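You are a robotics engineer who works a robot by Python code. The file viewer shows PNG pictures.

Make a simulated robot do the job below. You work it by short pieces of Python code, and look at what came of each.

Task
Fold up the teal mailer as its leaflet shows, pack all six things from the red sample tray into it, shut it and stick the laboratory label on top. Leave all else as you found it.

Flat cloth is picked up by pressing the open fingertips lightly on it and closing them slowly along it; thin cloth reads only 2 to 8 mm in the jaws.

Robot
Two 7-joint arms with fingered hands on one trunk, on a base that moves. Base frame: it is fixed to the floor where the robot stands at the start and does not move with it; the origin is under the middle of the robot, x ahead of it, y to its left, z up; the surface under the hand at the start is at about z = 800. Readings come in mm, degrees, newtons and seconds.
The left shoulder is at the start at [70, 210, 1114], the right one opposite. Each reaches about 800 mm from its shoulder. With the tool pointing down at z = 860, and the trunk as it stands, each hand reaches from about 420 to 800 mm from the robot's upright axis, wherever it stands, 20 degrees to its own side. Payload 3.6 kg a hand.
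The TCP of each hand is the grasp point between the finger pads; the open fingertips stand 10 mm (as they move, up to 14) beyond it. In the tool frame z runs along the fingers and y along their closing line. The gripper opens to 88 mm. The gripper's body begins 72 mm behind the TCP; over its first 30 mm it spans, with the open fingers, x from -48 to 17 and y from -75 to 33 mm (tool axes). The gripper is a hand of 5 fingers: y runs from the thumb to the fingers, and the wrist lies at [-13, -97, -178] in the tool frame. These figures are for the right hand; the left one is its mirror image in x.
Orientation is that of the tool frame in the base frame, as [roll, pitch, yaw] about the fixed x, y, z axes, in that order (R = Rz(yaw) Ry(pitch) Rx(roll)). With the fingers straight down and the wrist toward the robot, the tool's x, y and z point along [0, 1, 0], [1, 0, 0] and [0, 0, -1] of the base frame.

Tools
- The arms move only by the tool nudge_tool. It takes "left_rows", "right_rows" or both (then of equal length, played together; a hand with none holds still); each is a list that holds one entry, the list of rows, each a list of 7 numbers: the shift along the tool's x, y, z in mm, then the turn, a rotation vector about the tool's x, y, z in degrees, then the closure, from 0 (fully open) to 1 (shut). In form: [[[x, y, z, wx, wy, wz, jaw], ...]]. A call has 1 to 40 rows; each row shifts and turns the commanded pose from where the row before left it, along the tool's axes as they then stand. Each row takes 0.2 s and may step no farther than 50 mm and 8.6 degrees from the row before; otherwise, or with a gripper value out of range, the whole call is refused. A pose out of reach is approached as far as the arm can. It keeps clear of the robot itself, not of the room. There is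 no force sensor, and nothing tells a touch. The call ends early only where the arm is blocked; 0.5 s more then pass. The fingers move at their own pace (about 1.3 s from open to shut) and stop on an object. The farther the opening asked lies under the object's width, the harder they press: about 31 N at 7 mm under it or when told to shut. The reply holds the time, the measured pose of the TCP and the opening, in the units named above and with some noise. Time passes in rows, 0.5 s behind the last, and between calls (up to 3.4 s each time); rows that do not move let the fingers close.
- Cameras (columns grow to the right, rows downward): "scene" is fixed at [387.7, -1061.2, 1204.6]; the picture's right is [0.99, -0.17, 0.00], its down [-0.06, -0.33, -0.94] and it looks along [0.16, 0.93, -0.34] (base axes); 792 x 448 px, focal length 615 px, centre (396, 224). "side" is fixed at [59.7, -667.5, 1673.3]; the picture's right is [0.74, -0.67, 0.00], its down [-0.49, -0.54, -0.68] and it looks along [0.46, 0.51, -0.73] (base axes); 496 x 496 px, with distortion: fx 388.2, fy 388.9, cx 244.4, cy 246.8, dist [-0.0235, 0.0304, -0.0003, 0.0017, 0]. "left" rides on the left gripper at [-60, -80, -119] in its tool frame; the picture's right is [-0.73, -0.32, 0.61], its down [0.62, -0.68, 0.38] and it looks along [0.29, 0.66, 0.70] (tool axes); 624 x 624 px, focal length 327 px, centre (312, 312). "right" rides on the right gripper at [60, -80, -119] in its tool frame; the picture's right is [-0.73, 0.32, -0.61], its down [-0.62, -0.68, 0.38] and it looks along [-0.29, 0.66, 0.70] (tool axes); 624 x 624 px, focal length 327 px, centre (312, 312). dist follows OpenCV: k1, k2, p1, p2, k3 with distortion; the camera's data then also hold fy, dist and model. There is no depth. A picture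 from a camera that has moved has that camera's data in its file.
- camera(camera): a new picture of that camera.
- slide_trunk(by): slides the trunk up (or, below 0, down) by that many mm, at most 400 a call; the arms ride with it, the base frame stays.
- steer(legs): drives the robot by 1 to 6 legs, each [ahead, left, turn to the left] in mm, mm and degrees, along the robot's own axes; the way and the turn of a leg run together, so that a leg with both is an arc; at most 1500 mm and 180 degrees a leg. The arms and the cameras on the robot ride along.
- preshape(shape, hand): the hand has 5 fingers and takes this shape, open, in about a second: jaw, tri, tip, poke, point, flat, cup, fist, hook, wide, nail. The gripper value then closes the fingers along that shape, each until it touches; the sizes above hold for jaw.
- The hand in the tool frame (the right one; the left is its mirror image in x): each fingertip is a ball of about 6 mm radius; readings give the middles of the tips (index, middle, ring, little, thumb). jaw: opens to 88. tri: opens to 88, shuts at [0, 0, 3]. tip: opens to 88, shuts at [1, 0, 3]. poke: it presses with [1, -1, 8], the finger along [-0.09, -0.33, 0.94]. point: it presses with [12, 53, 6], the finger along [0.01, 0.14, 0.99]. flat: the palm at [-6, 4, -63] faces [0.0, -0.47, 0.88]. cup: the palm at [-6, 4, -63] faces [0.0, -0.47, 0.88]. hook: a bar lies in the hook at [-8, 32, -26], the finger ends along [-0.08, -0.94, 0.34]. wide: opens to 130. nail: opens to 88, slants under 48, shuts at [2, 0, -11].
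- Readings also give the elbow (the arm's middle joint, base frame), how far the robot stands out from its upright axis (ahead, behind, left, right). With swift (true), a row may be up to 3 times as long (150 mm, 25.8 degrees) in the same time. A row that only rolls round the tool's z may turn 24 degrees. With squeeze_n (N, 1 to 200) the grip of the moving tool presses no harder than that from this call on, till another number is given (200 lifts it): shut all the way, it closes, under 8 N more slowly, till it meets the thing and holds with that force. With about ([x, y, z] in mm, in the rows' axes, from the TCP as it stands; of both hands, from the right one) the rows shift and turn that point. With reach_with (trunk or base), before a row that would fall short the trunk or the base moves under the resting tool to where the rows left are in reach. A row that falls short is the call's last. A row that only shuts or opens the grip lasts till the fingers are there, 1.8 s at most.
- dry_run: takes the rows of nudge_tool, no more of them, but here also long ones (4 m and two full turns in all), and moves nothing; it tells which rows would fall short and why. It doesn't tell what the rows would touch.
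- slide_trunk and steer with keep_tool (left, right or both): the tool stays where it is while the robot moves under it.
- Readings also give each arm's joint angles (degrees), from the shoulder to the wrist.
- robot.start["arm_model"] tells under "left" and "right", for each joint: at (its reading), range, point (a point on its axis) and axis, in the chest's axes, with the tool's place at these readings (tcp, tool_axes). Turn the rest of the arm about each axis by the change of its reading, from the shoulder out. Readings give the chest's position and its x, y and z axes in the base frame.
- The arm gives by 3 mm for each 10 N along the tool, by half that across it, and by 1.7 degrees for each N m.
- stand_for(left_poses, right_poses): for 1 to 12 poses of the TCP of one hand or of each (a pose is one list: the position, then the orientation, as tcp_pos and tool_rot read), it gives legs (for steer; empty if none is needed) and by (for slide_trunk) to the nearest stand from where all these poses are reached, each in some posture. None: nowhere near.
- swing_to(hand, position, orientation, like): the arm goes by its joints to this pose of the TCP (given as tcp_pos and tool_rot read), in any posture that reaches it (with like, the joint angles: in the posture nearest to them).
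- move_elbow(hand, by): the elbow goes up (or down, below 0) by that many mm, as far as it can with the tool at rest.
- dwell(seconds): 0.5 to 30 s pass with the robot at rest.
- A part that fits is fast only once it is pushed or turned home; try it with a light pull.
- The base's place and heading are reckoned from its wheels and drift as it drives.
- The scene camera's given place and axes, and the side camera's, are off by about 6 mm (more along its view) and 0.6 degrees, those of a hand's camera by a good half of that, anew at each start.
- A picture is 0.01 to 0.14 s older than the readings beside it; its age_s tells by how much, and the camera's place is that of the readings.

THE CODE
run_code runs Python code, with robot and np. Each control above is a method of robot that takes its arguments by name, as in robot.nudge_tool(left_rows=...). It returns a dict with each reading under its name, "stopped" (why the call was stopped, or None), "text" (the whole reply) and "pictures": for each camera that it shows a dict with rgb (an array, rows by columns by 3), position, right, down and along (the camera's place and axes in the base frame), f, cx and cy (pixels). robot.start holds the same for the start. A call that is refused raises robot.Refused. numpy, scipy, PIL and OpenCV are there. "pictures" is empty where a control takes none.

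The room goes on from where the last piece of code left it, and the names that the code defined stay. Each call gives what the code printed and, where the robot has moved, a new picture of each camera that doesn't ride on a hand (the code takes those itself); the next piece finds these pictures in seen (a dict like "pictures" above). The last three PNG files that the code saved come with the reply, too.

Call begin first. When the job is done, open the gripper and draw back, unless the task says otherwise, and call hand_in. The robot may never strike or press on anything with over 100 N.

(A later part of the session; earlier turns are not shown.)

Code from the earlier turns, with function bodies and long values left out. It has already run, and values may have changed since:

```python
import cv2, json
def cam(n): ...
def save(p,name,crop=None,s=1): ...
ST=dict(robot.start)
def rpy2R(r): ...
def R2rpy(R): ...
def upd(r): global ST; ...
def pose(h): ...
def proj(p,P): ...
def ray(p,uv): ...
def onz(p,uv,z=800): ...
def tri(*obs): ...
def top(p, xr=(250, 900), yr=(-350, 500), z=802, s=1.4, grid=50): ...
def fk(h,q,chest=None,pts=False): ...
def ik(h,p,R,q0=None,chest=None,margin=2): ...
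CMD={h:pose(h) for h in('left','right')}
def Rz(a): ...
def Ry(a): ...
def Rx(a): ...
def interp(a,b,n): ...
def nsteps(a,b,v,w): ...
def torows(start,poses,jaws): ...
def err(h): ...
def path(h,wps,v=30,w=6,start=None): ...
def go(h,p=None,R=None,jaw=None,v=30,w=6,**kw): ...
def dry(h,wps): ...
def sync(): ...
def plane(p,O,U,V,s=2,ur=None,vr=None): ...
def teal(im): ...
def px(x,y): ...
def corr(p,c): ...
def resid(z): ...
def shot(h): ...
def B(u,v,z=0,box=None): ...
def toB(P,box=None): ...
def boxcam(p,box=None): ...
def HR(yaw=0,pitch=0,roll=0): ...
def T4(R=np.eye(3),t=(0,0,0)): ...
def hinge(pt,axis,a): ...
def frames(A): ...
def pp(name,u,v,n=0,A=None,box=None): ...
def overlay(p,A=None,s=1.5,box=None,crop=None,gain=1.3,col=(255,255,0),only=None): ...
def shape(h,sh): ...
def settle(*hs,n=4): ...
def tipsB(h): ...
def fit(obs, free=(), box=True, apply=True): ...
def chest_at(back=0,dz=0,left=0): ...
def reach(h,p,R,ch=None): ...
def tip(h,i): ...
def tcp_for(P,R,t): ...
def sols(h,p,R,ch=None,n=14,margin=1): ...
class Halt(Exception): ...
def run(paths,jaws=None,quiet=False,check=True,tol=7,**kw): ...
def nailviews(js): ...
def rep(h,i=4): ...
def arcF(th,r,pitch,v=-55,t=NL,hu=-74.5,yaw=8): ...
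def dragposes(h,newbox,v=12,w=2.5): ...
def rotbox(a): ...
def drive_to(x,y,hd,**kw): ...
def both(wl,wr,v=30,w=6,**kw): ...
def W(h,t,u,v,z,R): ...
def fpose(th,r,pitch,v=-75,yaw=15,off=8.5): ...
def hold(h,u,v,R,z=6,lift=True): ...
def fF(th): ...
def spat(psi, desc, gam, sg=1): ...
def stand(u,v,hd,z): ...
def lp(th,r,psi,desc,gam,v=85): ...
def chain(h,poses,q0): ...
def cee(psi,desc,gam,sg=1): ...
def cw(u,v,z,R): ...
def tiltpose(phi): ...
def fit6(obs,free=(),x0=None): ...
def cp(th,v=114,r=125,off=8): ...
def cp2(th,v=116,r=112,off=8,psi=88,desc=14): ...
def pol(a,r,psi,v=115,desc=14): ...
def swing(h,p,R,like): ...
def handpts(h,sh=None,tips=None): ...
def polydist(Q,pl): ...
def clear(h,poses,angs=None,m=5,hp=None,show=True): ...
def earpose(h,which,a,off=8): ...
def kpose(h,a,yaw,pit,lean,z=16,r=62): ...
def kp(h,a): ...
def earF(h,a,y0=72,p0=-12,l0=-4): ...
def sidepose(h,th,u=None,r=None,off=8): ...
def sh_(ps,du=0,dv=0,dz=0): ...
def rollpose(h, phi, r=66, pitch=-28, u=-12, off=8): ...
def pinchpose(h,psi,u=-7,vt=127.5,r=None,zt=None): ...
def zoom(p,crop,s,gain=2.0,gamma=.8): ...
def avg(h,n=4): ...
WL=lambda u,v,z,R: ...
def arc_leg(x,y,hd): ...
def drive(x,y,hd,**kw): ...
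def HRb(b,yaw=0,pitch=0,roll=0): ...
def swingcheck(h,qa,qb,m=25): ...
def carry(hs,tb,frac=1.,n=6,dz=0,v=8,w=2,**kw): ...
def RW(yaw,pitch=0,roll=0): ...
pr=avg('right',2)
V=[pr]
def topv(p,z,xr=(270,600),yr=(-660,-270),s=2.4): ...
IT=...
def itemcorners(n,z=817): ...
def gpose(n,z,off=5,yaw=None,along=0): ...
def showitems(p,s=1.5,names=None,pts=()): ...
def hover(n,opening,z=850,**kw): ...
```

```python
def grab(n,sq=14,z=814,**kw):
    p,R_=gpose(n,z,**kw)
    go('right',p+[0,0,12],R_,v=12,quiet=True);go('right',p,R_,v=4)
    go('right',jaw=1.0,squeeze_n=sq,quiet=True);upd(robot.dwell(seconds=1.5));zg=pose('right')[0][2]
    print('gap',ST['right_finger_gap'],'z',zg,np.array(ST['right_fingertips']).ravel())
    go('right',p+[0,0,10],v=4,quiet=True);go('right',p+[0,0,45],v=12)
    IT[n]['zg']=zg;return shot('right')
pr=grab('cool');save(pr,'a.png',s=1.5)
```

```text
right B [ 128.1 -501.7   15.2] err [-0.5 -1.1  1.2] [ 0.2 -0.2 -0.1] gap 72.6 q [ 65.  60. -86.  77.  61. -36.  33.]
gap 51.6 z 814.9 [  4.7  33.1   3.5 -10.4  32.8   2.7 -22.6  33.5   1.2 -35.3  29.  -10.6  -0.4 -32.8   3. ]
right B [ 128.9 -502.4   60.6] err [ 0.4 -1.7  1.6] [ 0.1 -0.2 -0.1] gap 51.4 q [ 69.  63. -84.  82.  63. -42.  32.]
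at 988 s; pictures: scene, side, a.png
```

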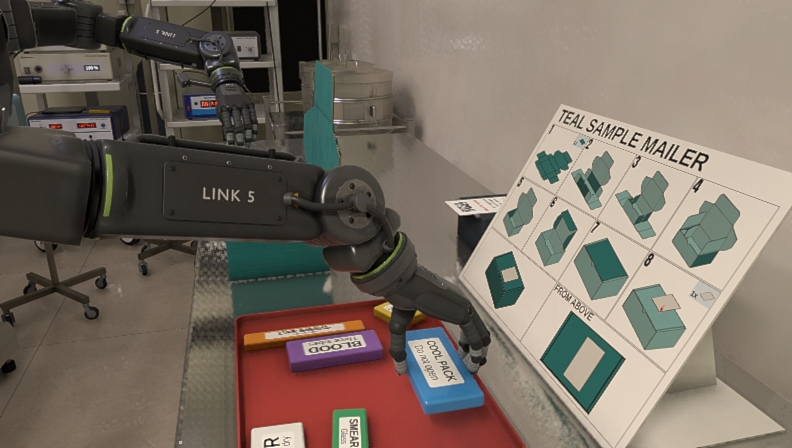

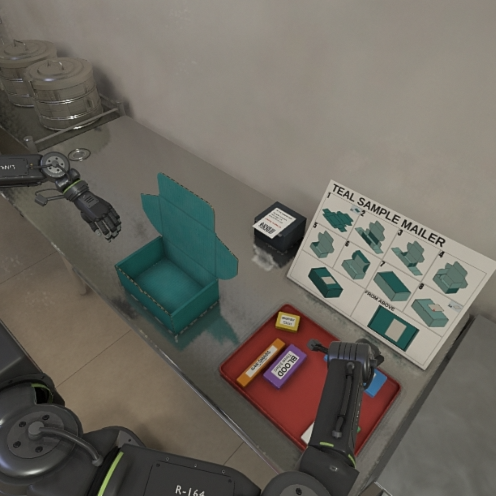

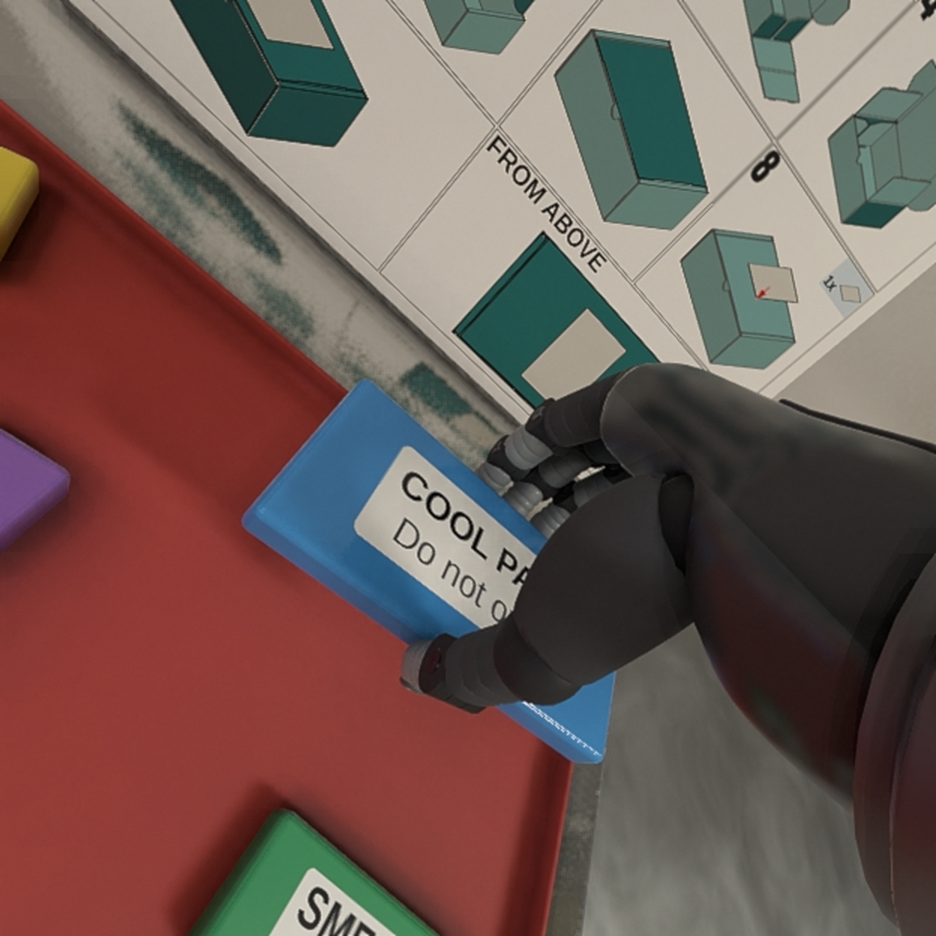

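```python
def heldcorners(n,off=5,along=0,th=13,swap=False):
    it=IT[n];p,R_=pose('right');L,w=(it['w'],it['L']) if swap else (it['L'],it['w'])
    zt=it['zg']-(804.3+th)
    return np.array([p+R_@[-(off+along)+sx*L/2,sy*w/2,zt] for sx,sy in [(1,1),(1,-1),(-1,-1),(-1,1)]])
def showheld(n,**kw):
    pr=shot('right');im=overlay(pr,s=1.5,gain=1.2,only=['base','F','K','SL2','SR2']);cv2.polylines(im,[(proj(pr,heldcorners(n,**kw))*1.5*16-8).astype(np.int32)],True,(255,0,0),1,cv2.LINE_AA,4)
    pl=shot('left');im2=overlay(pl,s=1.5,gain=1.4,only=['base','F','K','SL2','SR2']);cv2.polylines(im2,[(proj(pl,heldcorners(n,**kw))*1.5*16-8).astype(np.int32)],True,(255,0,0),1,cv2.LINE_AA,4)
    return np.hstack([im2,im])
go('left',B(-70,200,150),HR(-80,0),v=20,jaw=0.0)
Rr=HR(90,0)
run({'right':path('right',[(np.array([450,-480,925.]),RW(35)),(B(-15,-270,125),HR(75,0)),(B(-10,-100,122),Rr),(B(-3,40,115),Rr)],v=25,w=5)})
save(showheld('cool'),'a.png')
```

```text
left B [-69.7 200.3 150.5] err [0.3 0.3 0.5] [-0.1 -0.2  0.2] gap 81.9 q [  94.   82. -102.  107.  -58.   63.  113.]
right B [ -2.6  40.  115.7] err [ 0.4 -0.   0.7] [-0.2 -0.1 -0.2] gap 51.3 q [ 78.   6. -87.  78.  90. -54. -21.]
at 996 s; pictures: scene, side, a.png
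```

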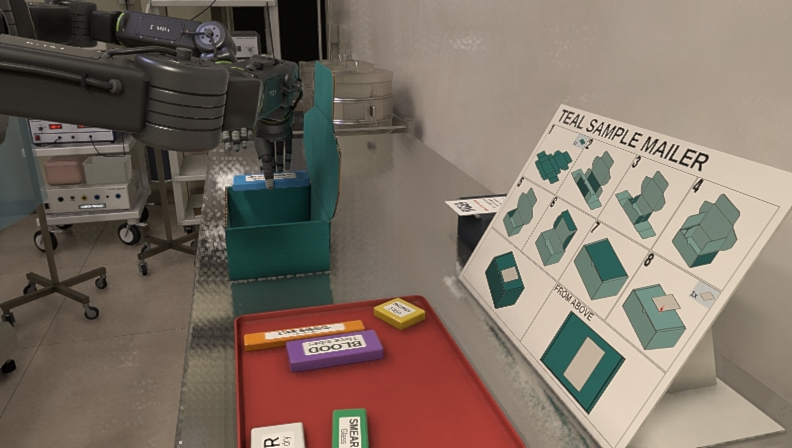

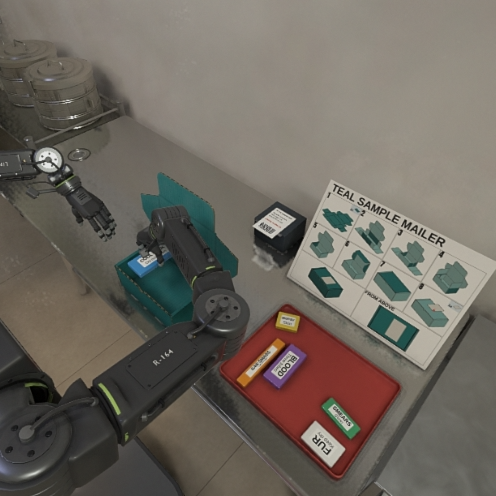

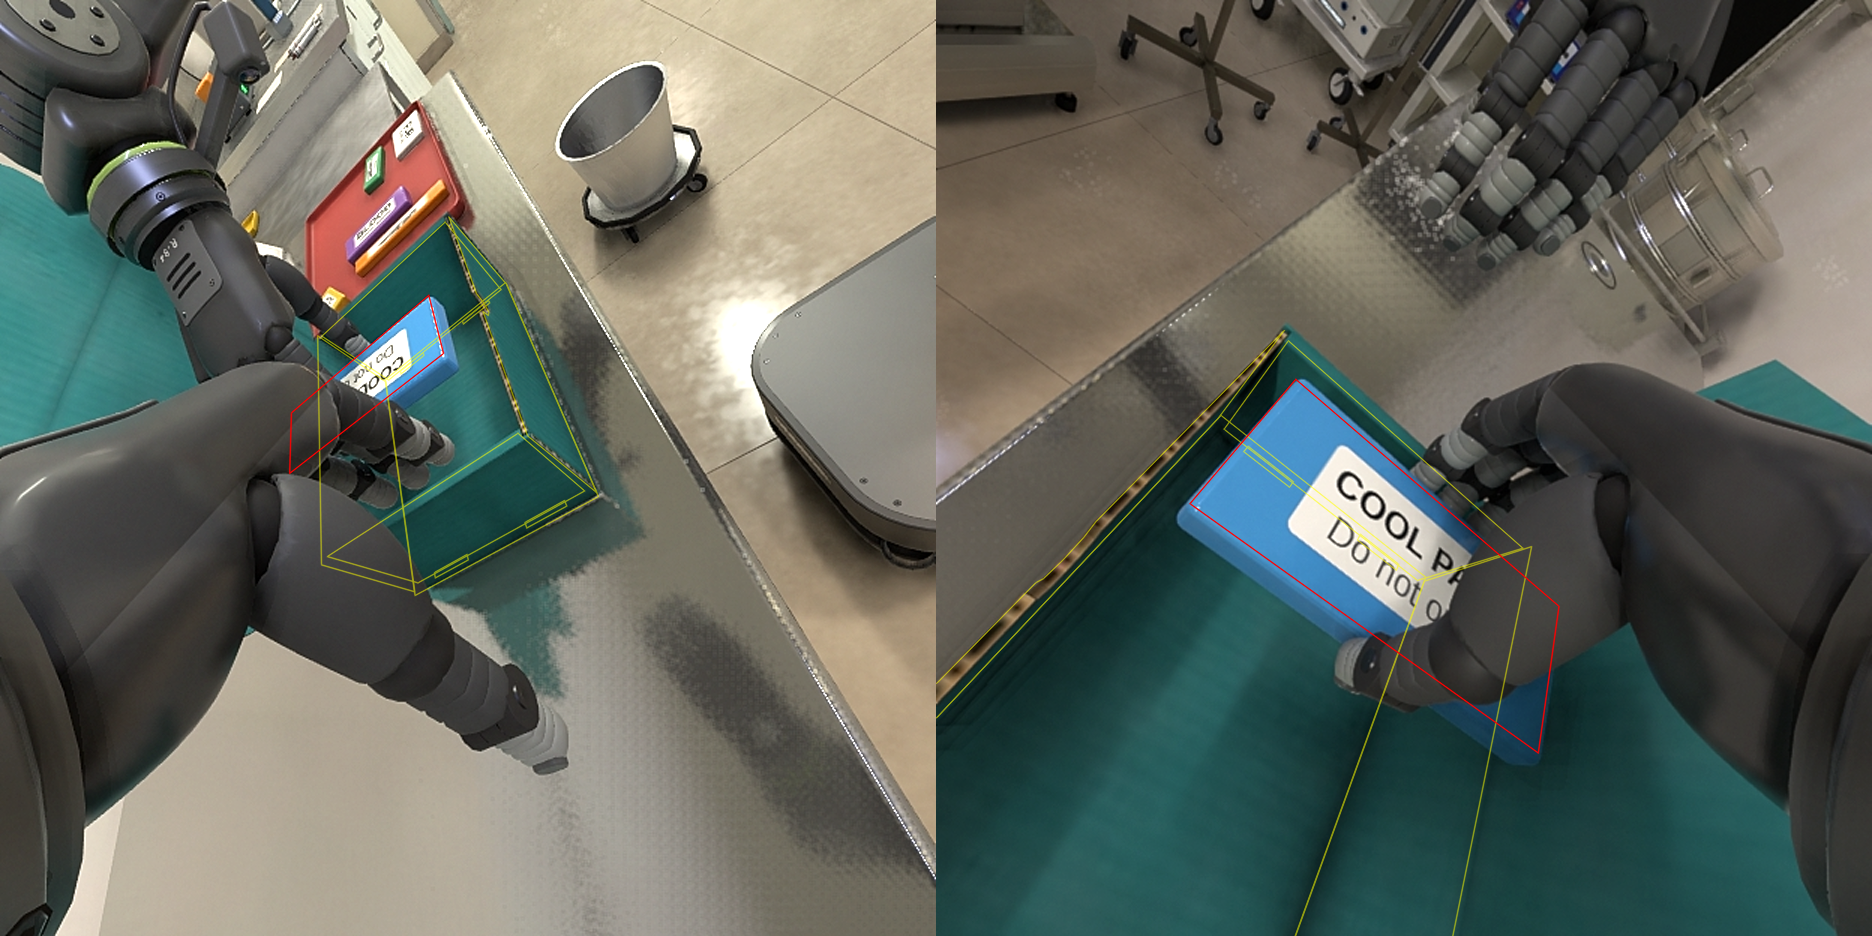

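```python
def put(n,u,v,R_,zs,w,up=120):
    z=IT[n]['zg']-804.3+zs-1.2
    clear('right',[(B(u,v,zz),R_) for zz in (100,60,30,z+1)],m=6)
    go('right',B(u,v,z+14),R_,v=14,quiet=True);go('right',B(u,v,z+4),v=5,quiet=True);go('right',B(u,v,z),v=2,tol=9)
    go('right',jaw=1-(w+13)/88,quiet=True,tol=9);upd(robot.dwell(seconds=1.0));print('gap',ST['right_finger_gap'],err('right')[0])
    go('right',B(u,v,z+16),v=5,quiet=True);go('right',B(u,v,up),v=20)
put('cool',-2,40,Rr,3,53)
pl=shot('left');pr=shot('right');save(np.hstack([overlay(pl,s=1.5,gain=1.5,only=['base']),overlay(pr,s=1.5,gain=1.5,only=['base'])]),'a.png')
```

```text
right 4 poses; thumb_tip/base:0.7@3, index_tip/base:1.0@3, middle_tip/base:1.7@3, thumb_tip/table:3.7@3, index_tip/table:4.0@3, ring_tip/base:4.5@3, middle_tip/table:4.7@3, index/base:5.7@3
right B [-2.5 39.7 12.2] err [-0.5 -0.4 -0.2] [-0.1 -0.1 -0.2] gap 51.3 q [ 68.   3. -90.  68.  87. -46. -30.]
gap 67.0 [0.2 0.  0.9]
right B [ -1.7  39.6 119.3] err [ 0.3 -0.4 -0.7] [-0.1 -0.1 -0.2] gap 65.5 q [ 78.   6. -87.  78.  90. -54. -21.]
at 1005 s; pictures: scene, side, a.png
```

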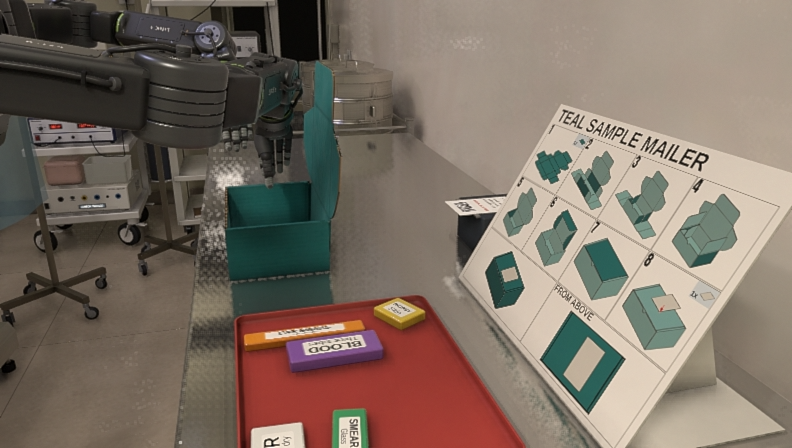

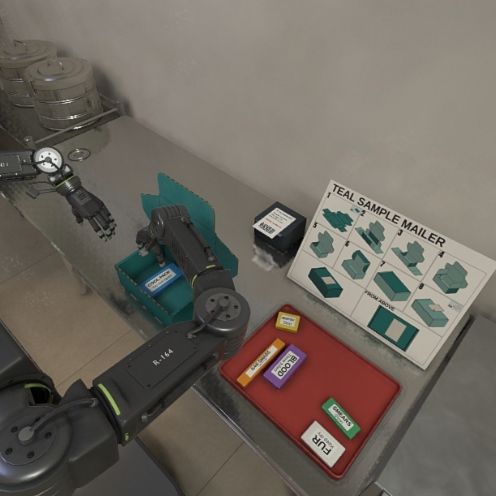

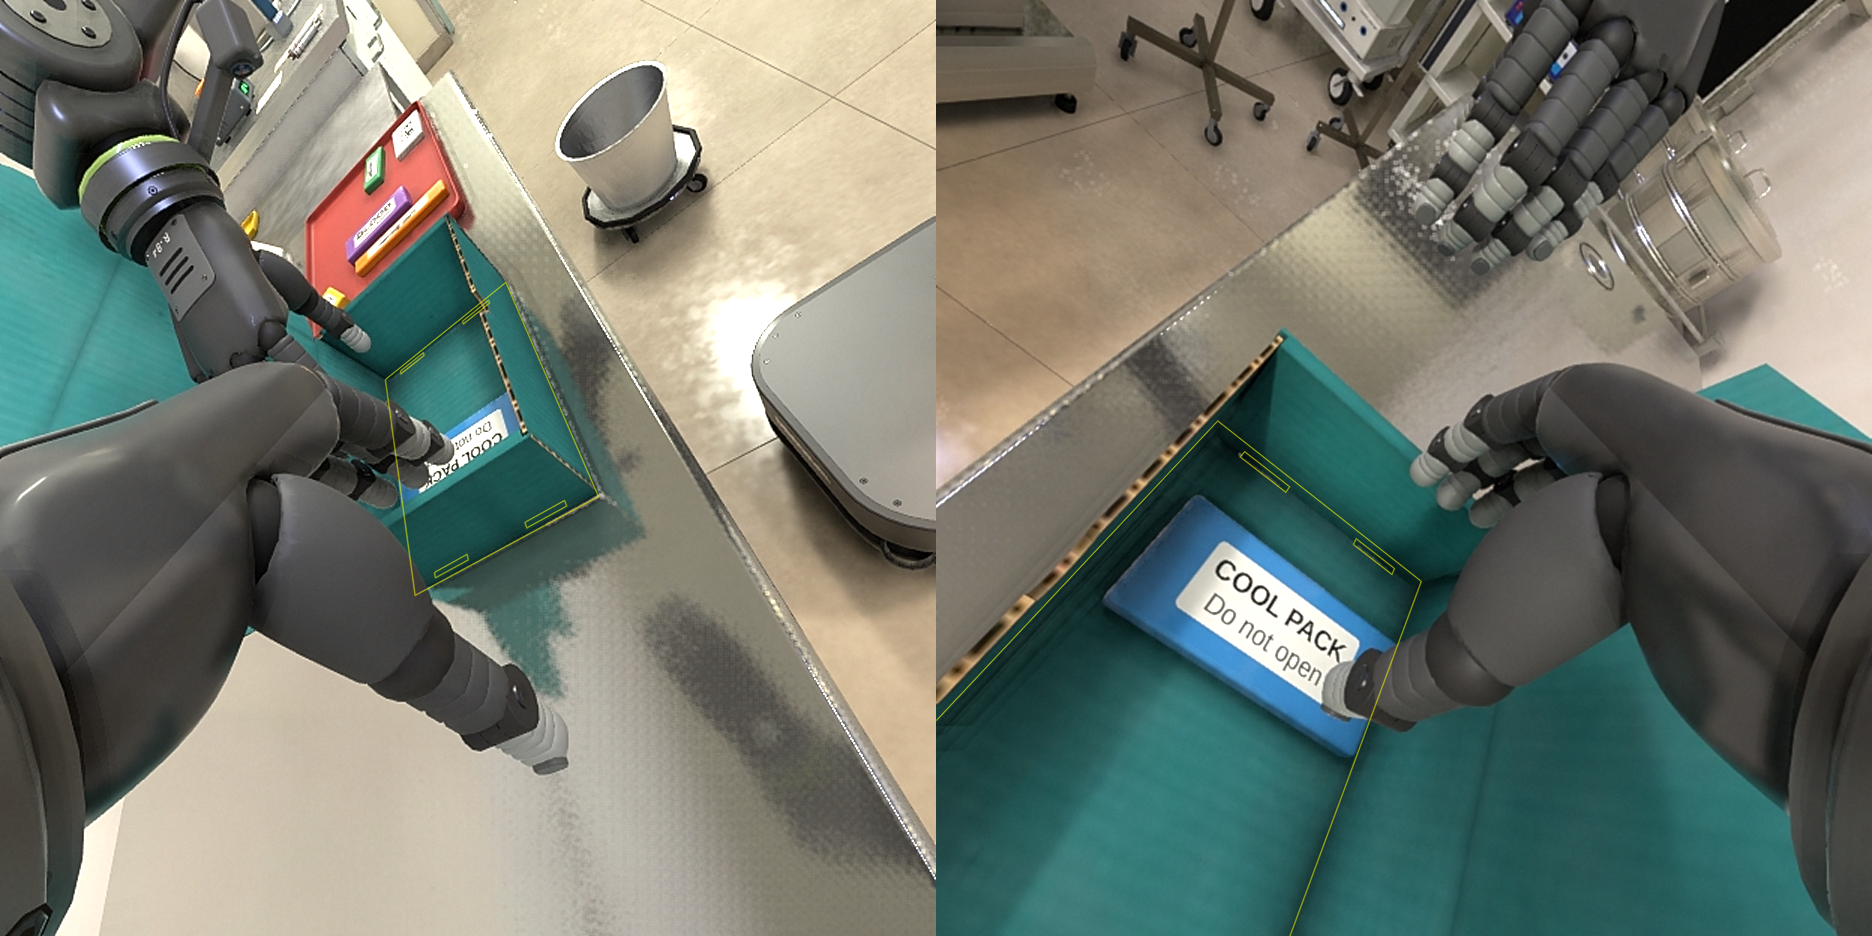

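```python
run({'right':path('right',[(B(-15,-250,122),Rr)],v=28)})
save(hover('swabs',38,along=29),'a.png')
```

```text
right B [ -15.5 -251.3  121.9] err [-0.4 -1.3 -0.1] [ 0.  -0.1 -0.2] gap 65.5 q [ 73.  54. -81. 106. 104. -59. -45.]
right B [ -18.  -332.7   50.4] err [ 2.  -2.   0.4] [-0.1 -0.1 -0.2] gap 36.9 q [ 63.  62. -81.  99. 109. -57. -64.]
at 1010 s; pictures: scene, side, a.png
```

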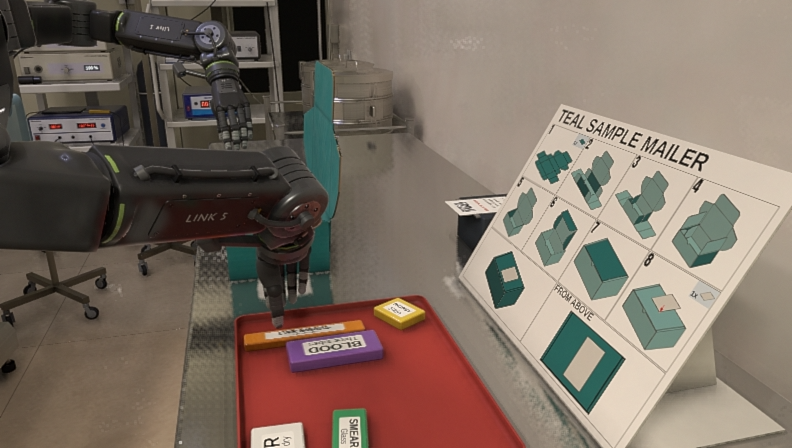

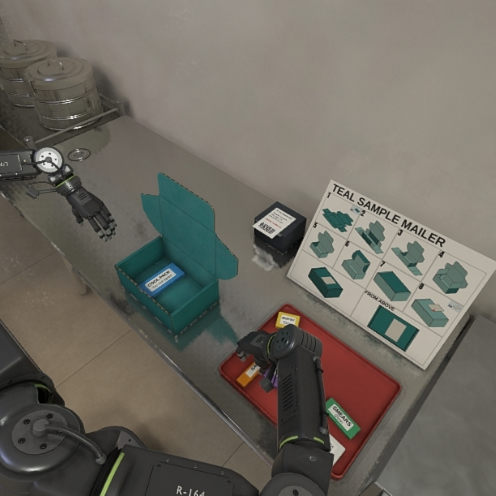

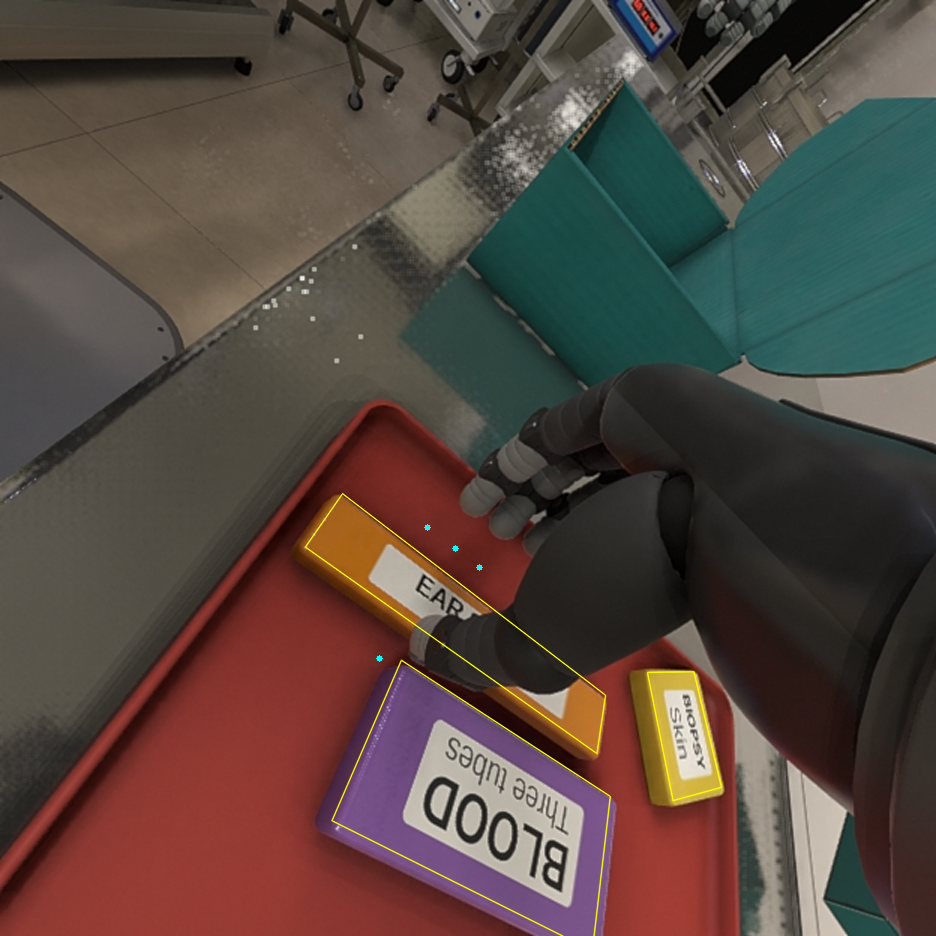

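```python
p,R_=gpose('swabs',814,along=31)
go('right',p+[0,0,12],R_,v=12,quiet=True);go('right',p,R_,v=4)
go('right',jaw=1.0,squeeze_n=10,quiet=True);upd(robot.dwell(seconds=1.5));print(ST['right_finger_gap'])
d=np.array([3,19,0.])
go('right',p+[0,0,3],v=2,quiet=True);go('right',p+d+[0,0,3],v=5,quiet=True);go('right',p+d,v=2,quiet=True)
go('right',jaw=1-38/88,quiet=True);upd(robot.dwell(seconds=1.0))
go('right',p+d+[0,0,40],v=10,quiet=True)
IT['swabs']['c']=tuple(np.array(IT['swabs']['c'])+d[:2]);IT['blood']['z']=819;IT['blood']['c']=(416.5,-417.5)
save(hover('blood',62),'a.png')
```

```text
right B [ -20.8 -331.2   15.4] err [ 1.1 -0.5  1.4] [-0.2 -0.1 -0.2] gap 36.9 q [ 62.  60. -84.  96. 109. -53. -68.]
17.7
right B [  38.1 -378.3   51.8] err [-0.1 -1.1  1.8] [0.3 0.3 0.1] gap 63.5 q [ 66.  56. -80.  79. 116. -67. -78.]
at 1023 s; pictures: scene, side, a.png
```

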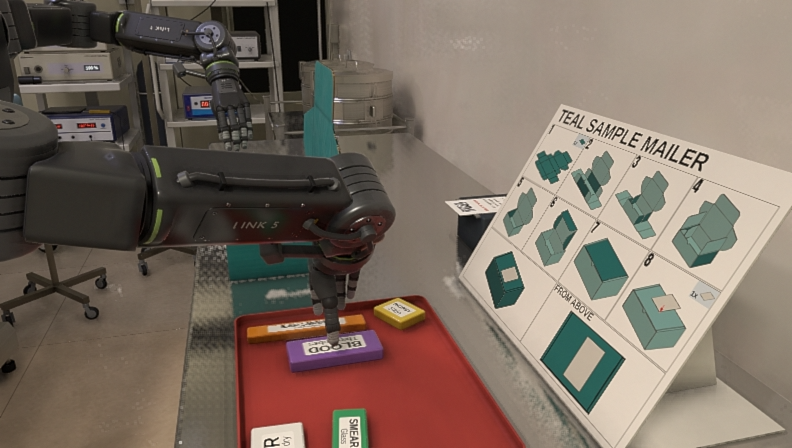

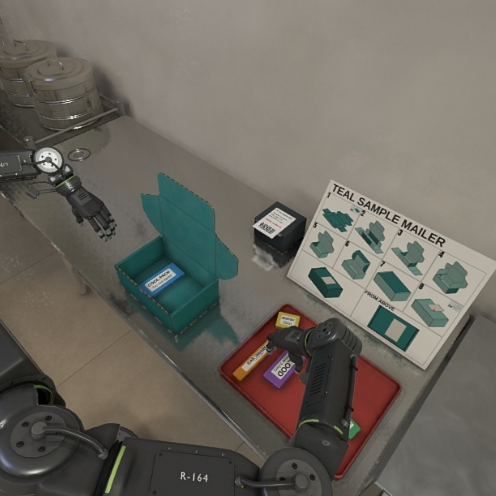

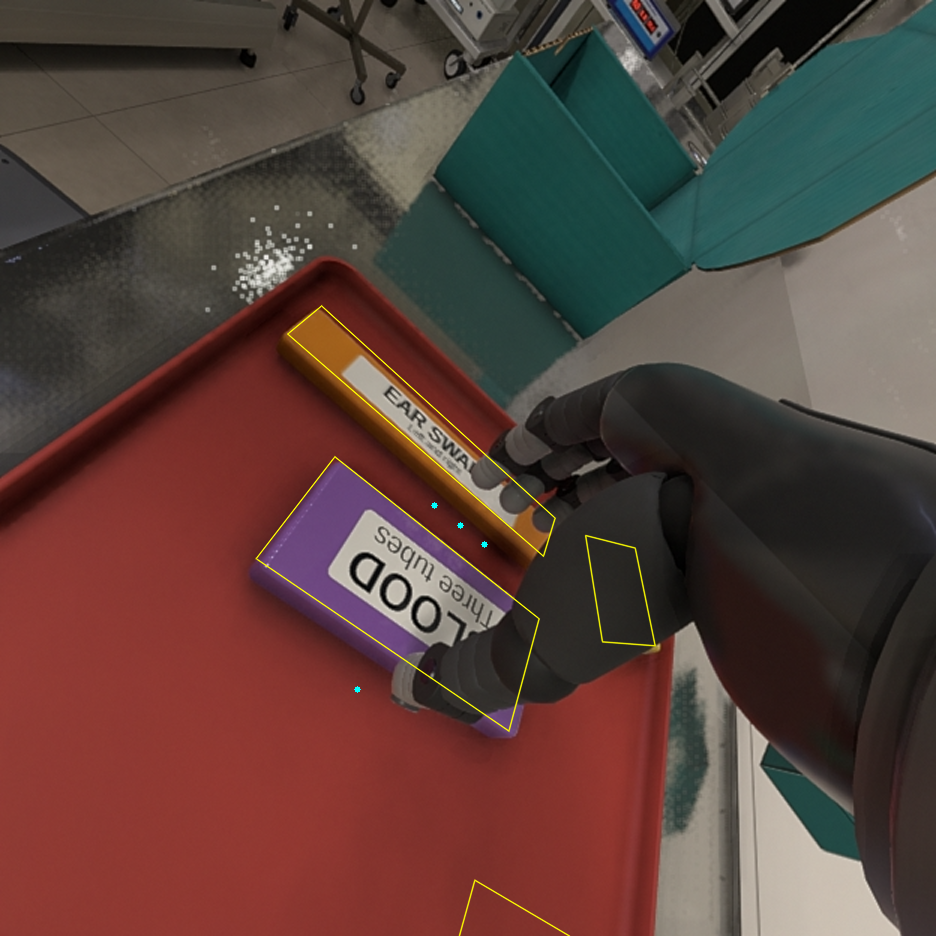

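```python
pr=grab('blood')
run({'right':path('right',[(np.array([380,-380,925.]),RW(92)),(B(-10,-250,125),Rr),(B(0,-36,115),Rr)],v=25,w=5)})
save(showheld('blood',th=15),'a.png')
```

```text
right B [  37.  -377.8   13.6] err [-1.3 -0.7 -0.4] [0.2 0.2 0.1] gap 63.5 q [ 62.  54. -80.  75. 116. -64. -82.]
gap 40.2 z 813.6 [  4.8  25.4   3.3  -8.9  24.9   3.8 -23.1  24.7  -0.7 -36.   20.3 -10.2   1.2 -30.1   3.2]
right B [  38.5 -379.5   60.6] err [ 0.4 -2.2  1.6] [-0.   0.2  0.1] gap 40.2 q [ 68.  56. -80.  80. 116. -67. -78.]
right B [ -0.2 -36.3 114.4] err [-0.1 -0.3 -0.6] [-0.2 -0.  -0.3] gap 40.4 q [ 78.  19. -88.  89.  93. -53. -23.]
at 1034 s; pictures: scene, side, a.png
```

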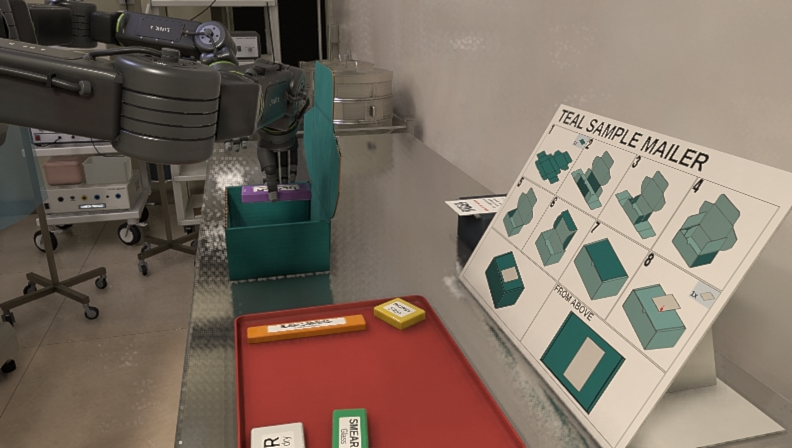

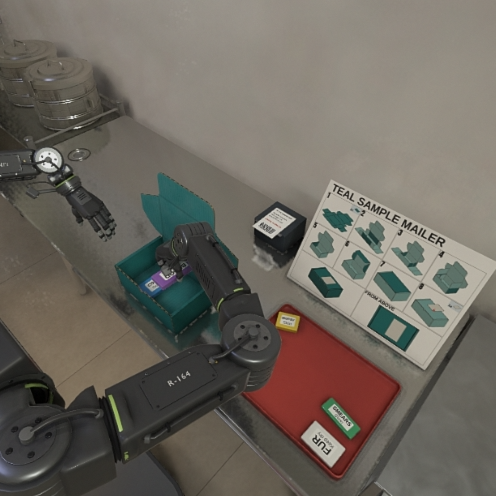

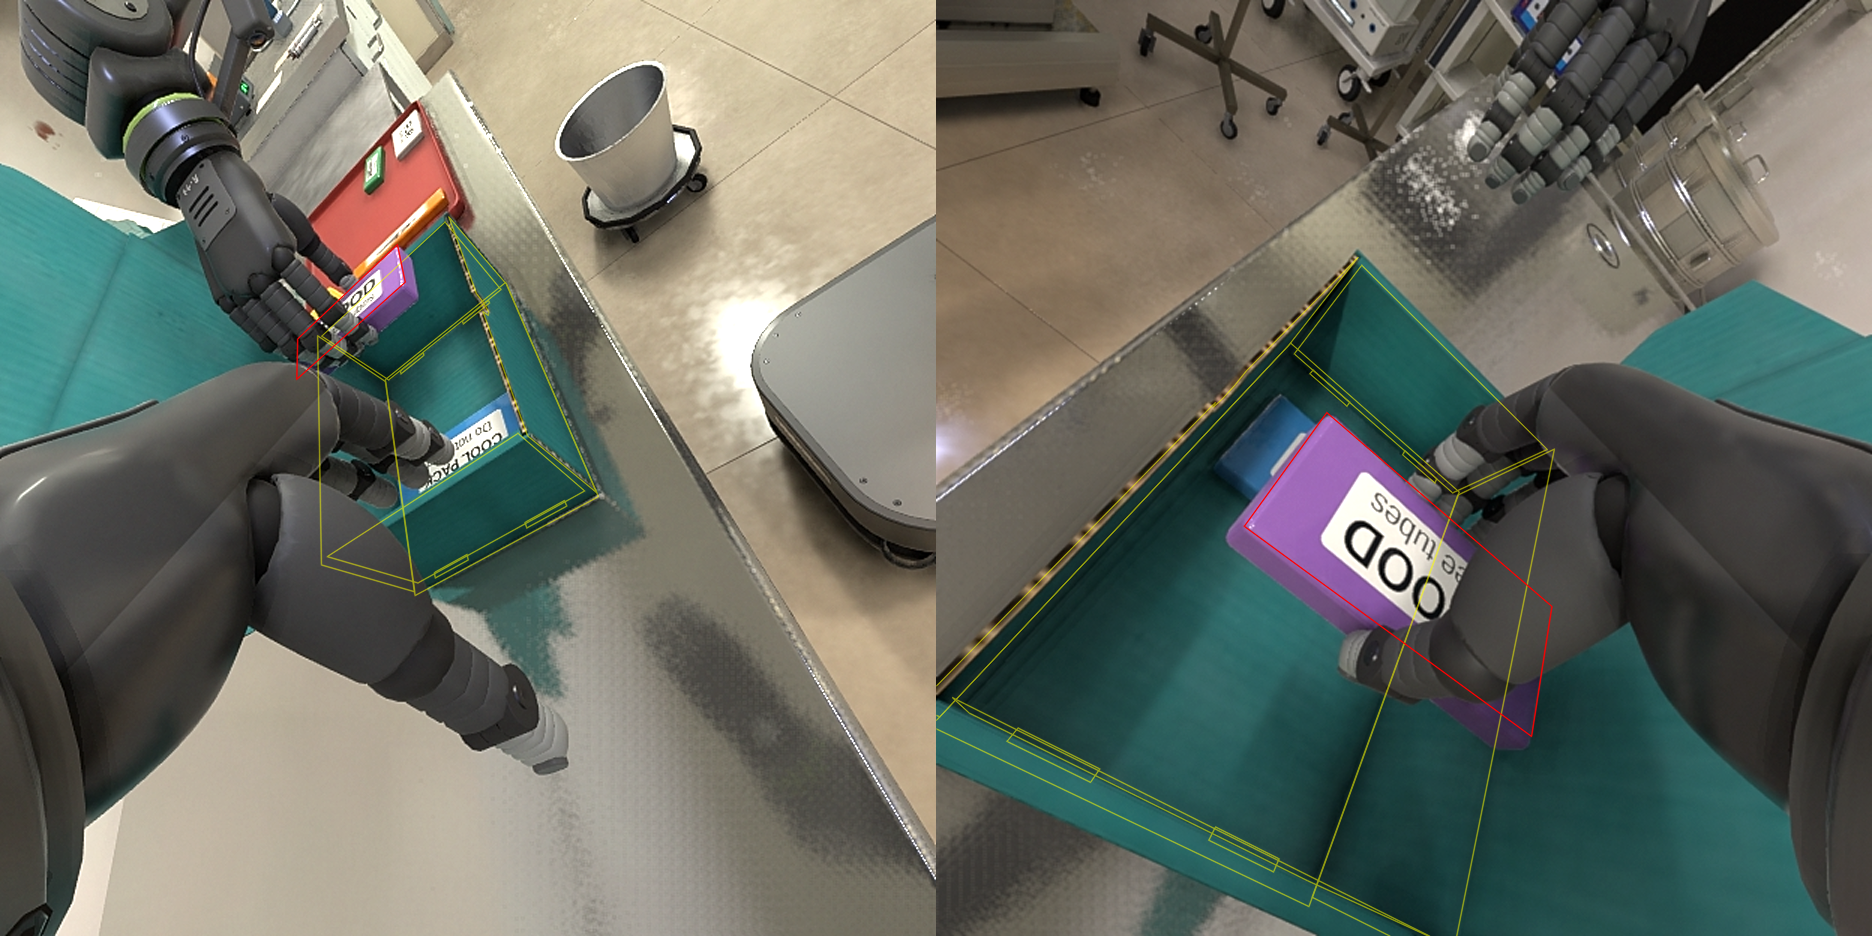

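```python
IT['blood']['zg']=814.8
put('blood',-2,-36,Rr,3,45)
pr=shot('right');a=overlay(pr,s=1.5,gain=1.5,only=['base']);PB=pr
run({'right':path('right',[(B(-15,-250,122),Rr)],v=28)})
IT['swabs']['z']=816
save(np.hstack([a,hover('swabs',38)]),'a.png')
```

```text
right 4 poses; middle_tip/base:0.5@3, thumb_tip/base:0.8@3, index_tip/base:1.0@3, ring_tip/base:2.9@3, middle_tip/table:3.5@3, thumb_tip/table:3.8@3, index_tip/table:4.0@3, middle/base:4.8@3, index/base:5.3@3, ring_tip/table:5.9@3
right B [ -2.9 -34.9  13.2] err [-0.9  1.   0.9] [-0.1 -0.1 -0.3] gap 40.4 q [ 68.  17. -92.  81.  88. -46. -31.]
gap 59.1 [-0.4  0.8  0.6]
right B [ -3.3 -37.7 118. ] err [-1.1 -1.8 -2. ] [-0.1 -0.2 -0.3] gap 59.1 q [ 78.  20. -87.  90.  92. -54. -23.]
right B [ -16.1 -251.9  123.6] err [-1.  -2.   1.6] [ 0.  -0.2 -0.3] gap 59.0 q [ 74.  55. -82. 106. 105. -59. -45.]
right B [  14.2 -313.3   49.8] err [ 0.8 -1.6 -0.2] [ 0.  -0.1 -0.2] gap 37.1 q [ 65.  55. -81.  91. 109. -59. -65.]
at 1047 s; pictures: scene, side, a.png
```

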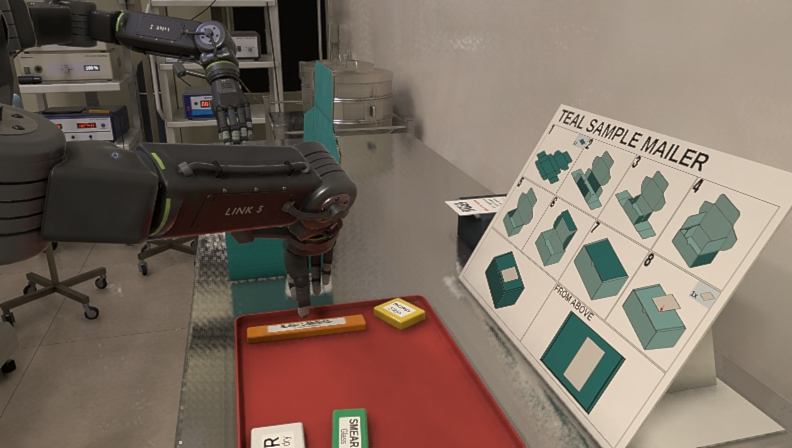

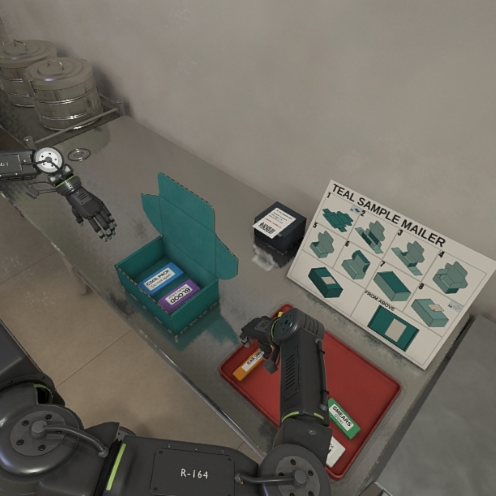

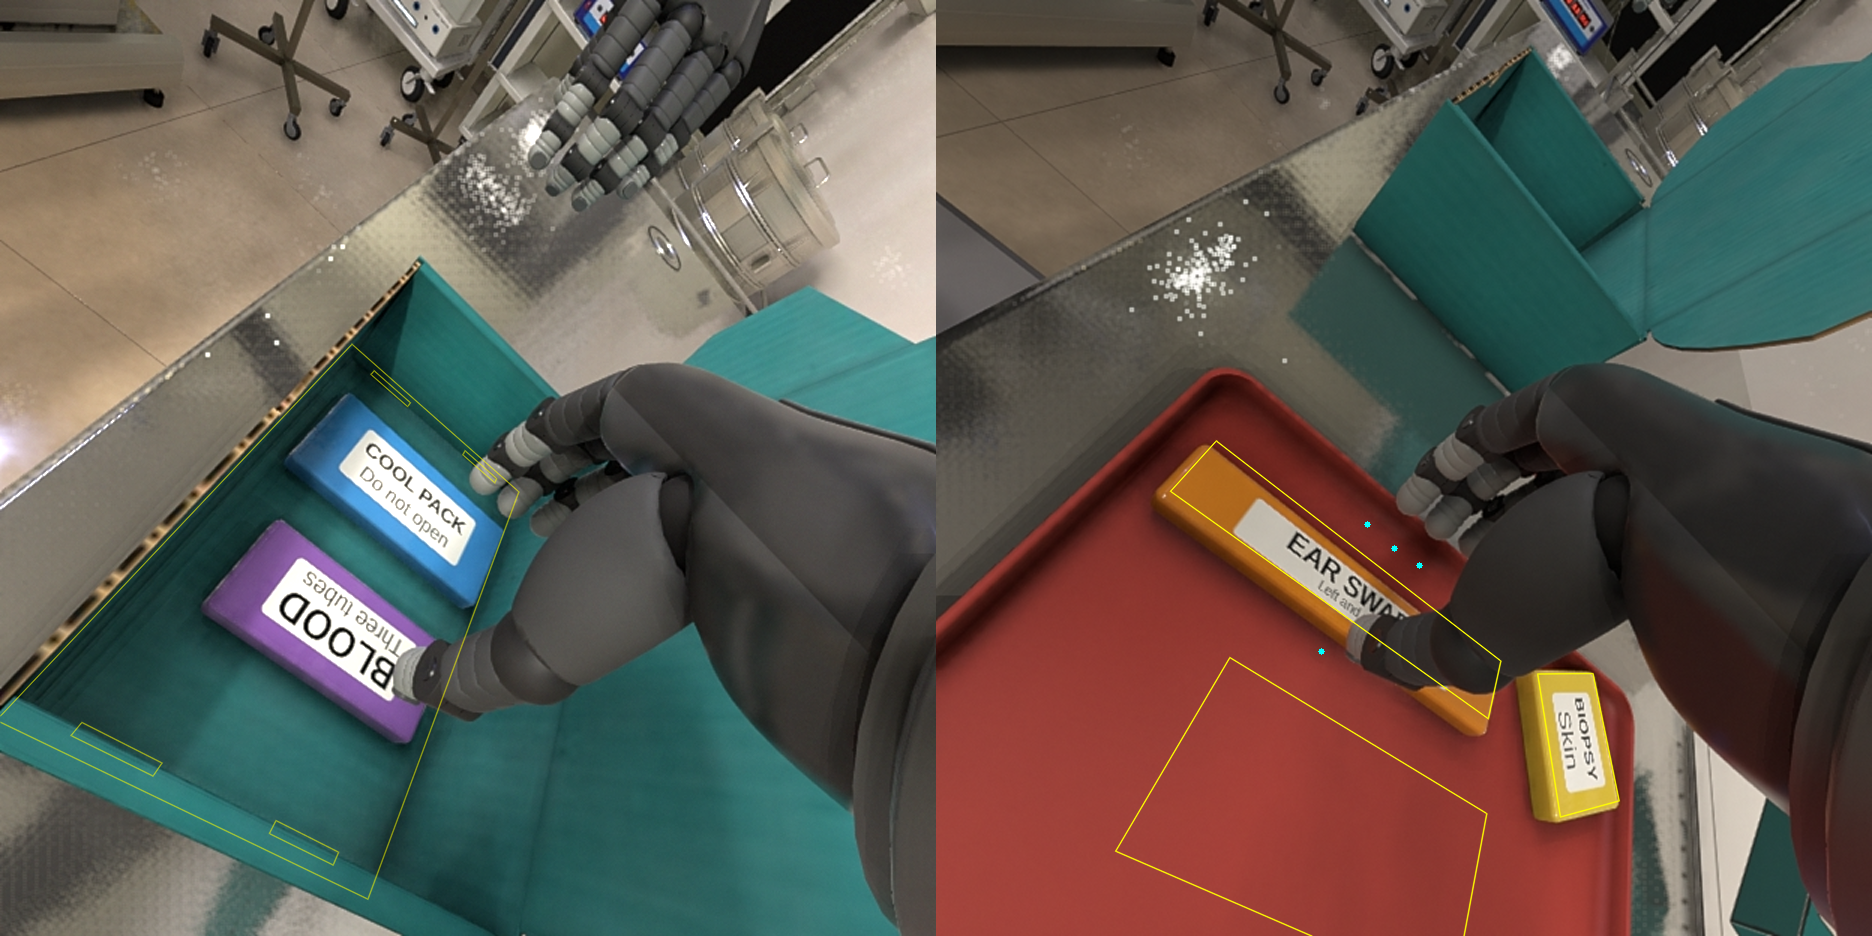

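```python
IT['swabs']['c']=tuple(np.array(IT['swabs']['c'])+[-1.5,-4])
R00=HR(0,0)
wp=[(B(-15,-270,125),HR(45,0)),(B(-5,-150,125),HR(5,0)),(B(22,5,120),R00)]
pr=grab('swabs',sq=12);IT['swabs']['zg']=814.8
clear('right',path('right',wp),m=15)
run({'right':path('right',wp,v=25,w=5)})
save(showheld('swabs',th=12),'a.png')
```

```text
right B [  10.1 -316.2   14.9] err [-1.6 -0.8  0.9] [-0.1 -0.1 -0.2] gap 37.4 q [ 64.  54. -84.  88. 110. -55. -69.]
gap 19.0 z 815.2 [  4.4  15.6   3.  -10.4  14.5   4.4 -23.4  15.1  -0.7 -35.2  10.6  -9.7   0.9 -17.6   3.1]
right B [  11.6 -317.3   60. ] err [-0.  -1.8  1. ] [-0.1 -0.1 -0.2] gap 19.0 q [ 67.  56. -82.  93. 110. -59. -64.]
right 21 poses; ring/Lid:13.2@20, index/Lid:13.7@20, middle/Lid:14.1@20
right B [ 24.2   4.2 120.8] err [ 2.2 -0.6  0.8] [-0.   0.2  0.1] gap 19.3 q [  93.   -2. -106.   88.   56.  -77.  100.]
at 1058 s; pictures: scene, side, a.png
```

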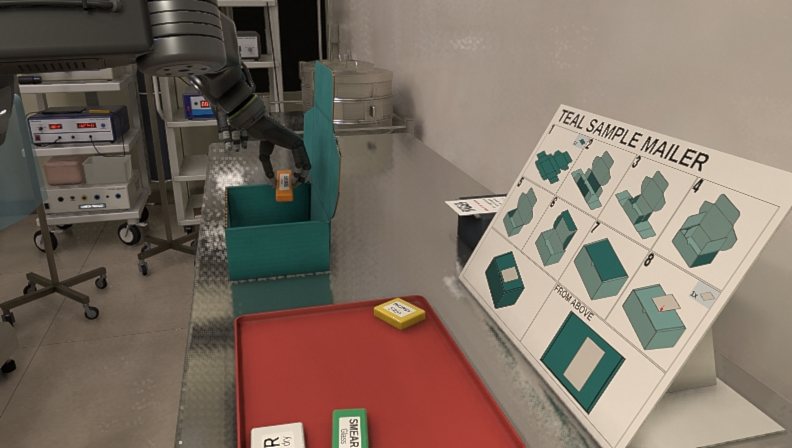

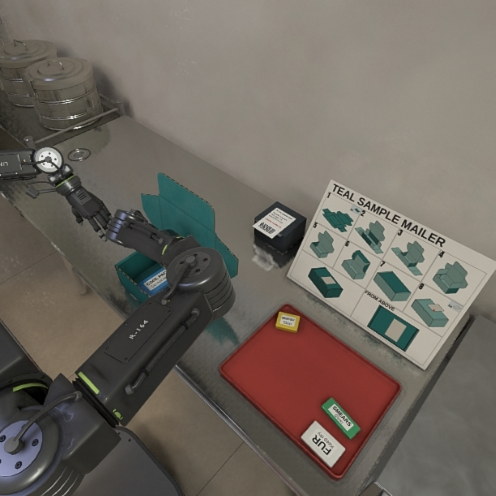

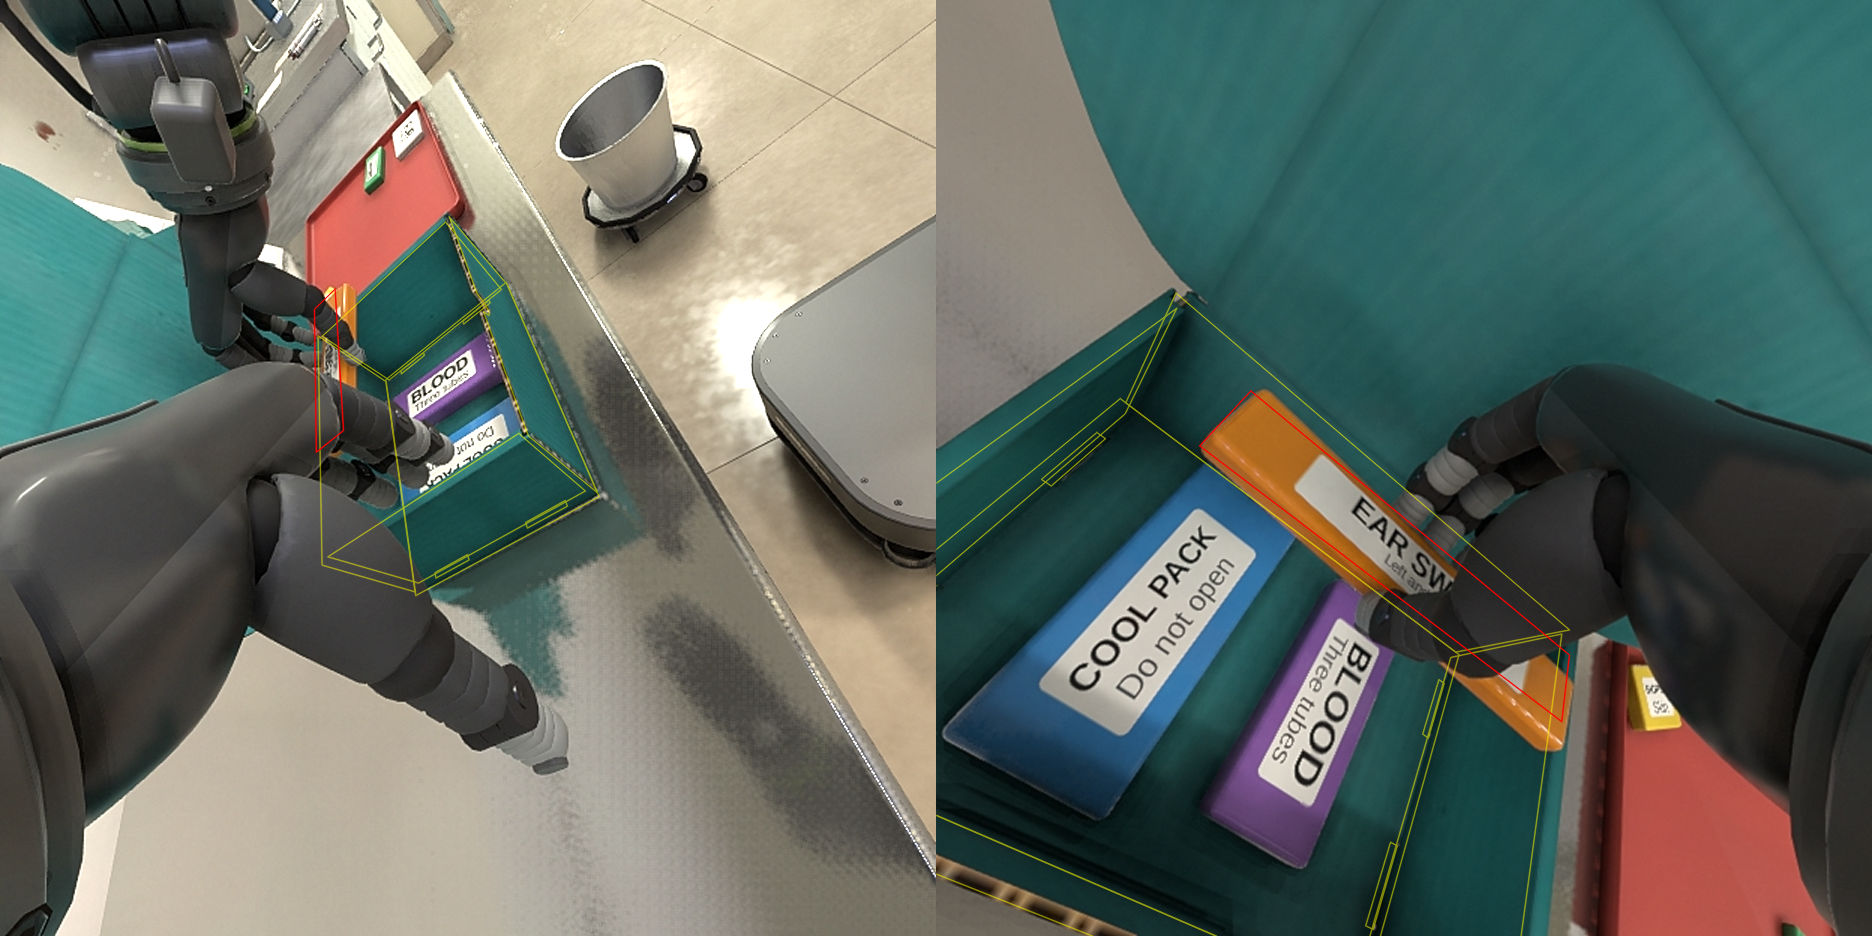

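```python
put('swabs',24,5,HR(2,0),18,21)
pr=shot('right');a=overlay(pr,s=1.5,gain=1.5,only=['base'])
run({'right':path('right',[(B(-5,-150,125),HR(20,0)),(B(-15,-300,125),HR(60,0))],v=28)})
p,R_=gpose('fur',850,yaw=91.2)
dry('right',[(p+[0,0,60],R_),(p,R_),(p-[0,0,36],R_)])
save(a,'a.png')
```

```text
right 4 poses; 
right B [22.9  3.9 28.5] err [-1.  -1.2  1.2] [-0.1 -0.1 -0.2] gap 18.5 q [  78.   -2. -106.   82.   41.  -74.   98.]
gap 31.6 [-0.1 -1.5  0.4]
right B [ 22.6   4.4 118.1] err [-1.4 -0.7 -1.9] [ 0.  -0.1 -0.2] gap 31.6 q [  94.   -1. -108.   89.   56.  -75.  100.]
right B [ -16.  -300.7  127.2] err [-0.9 -0.7  2.2] [0.1 0.3 0.2] gap 31.6 q [ 108.   63. -124.  117.   96.  -34.  -12.]
every row is in reach
right fingertips at the last pose, as now bent (base frame): [[340.0, -565.0, 811.0], [355.0, -565.0, 810.0], [368.0, -565.0, 814.0], [381.0, -562.0, 824.0], [346.0, -612.0, 811.0]]
at 1069 s; pictures: scene, side, a.png
```

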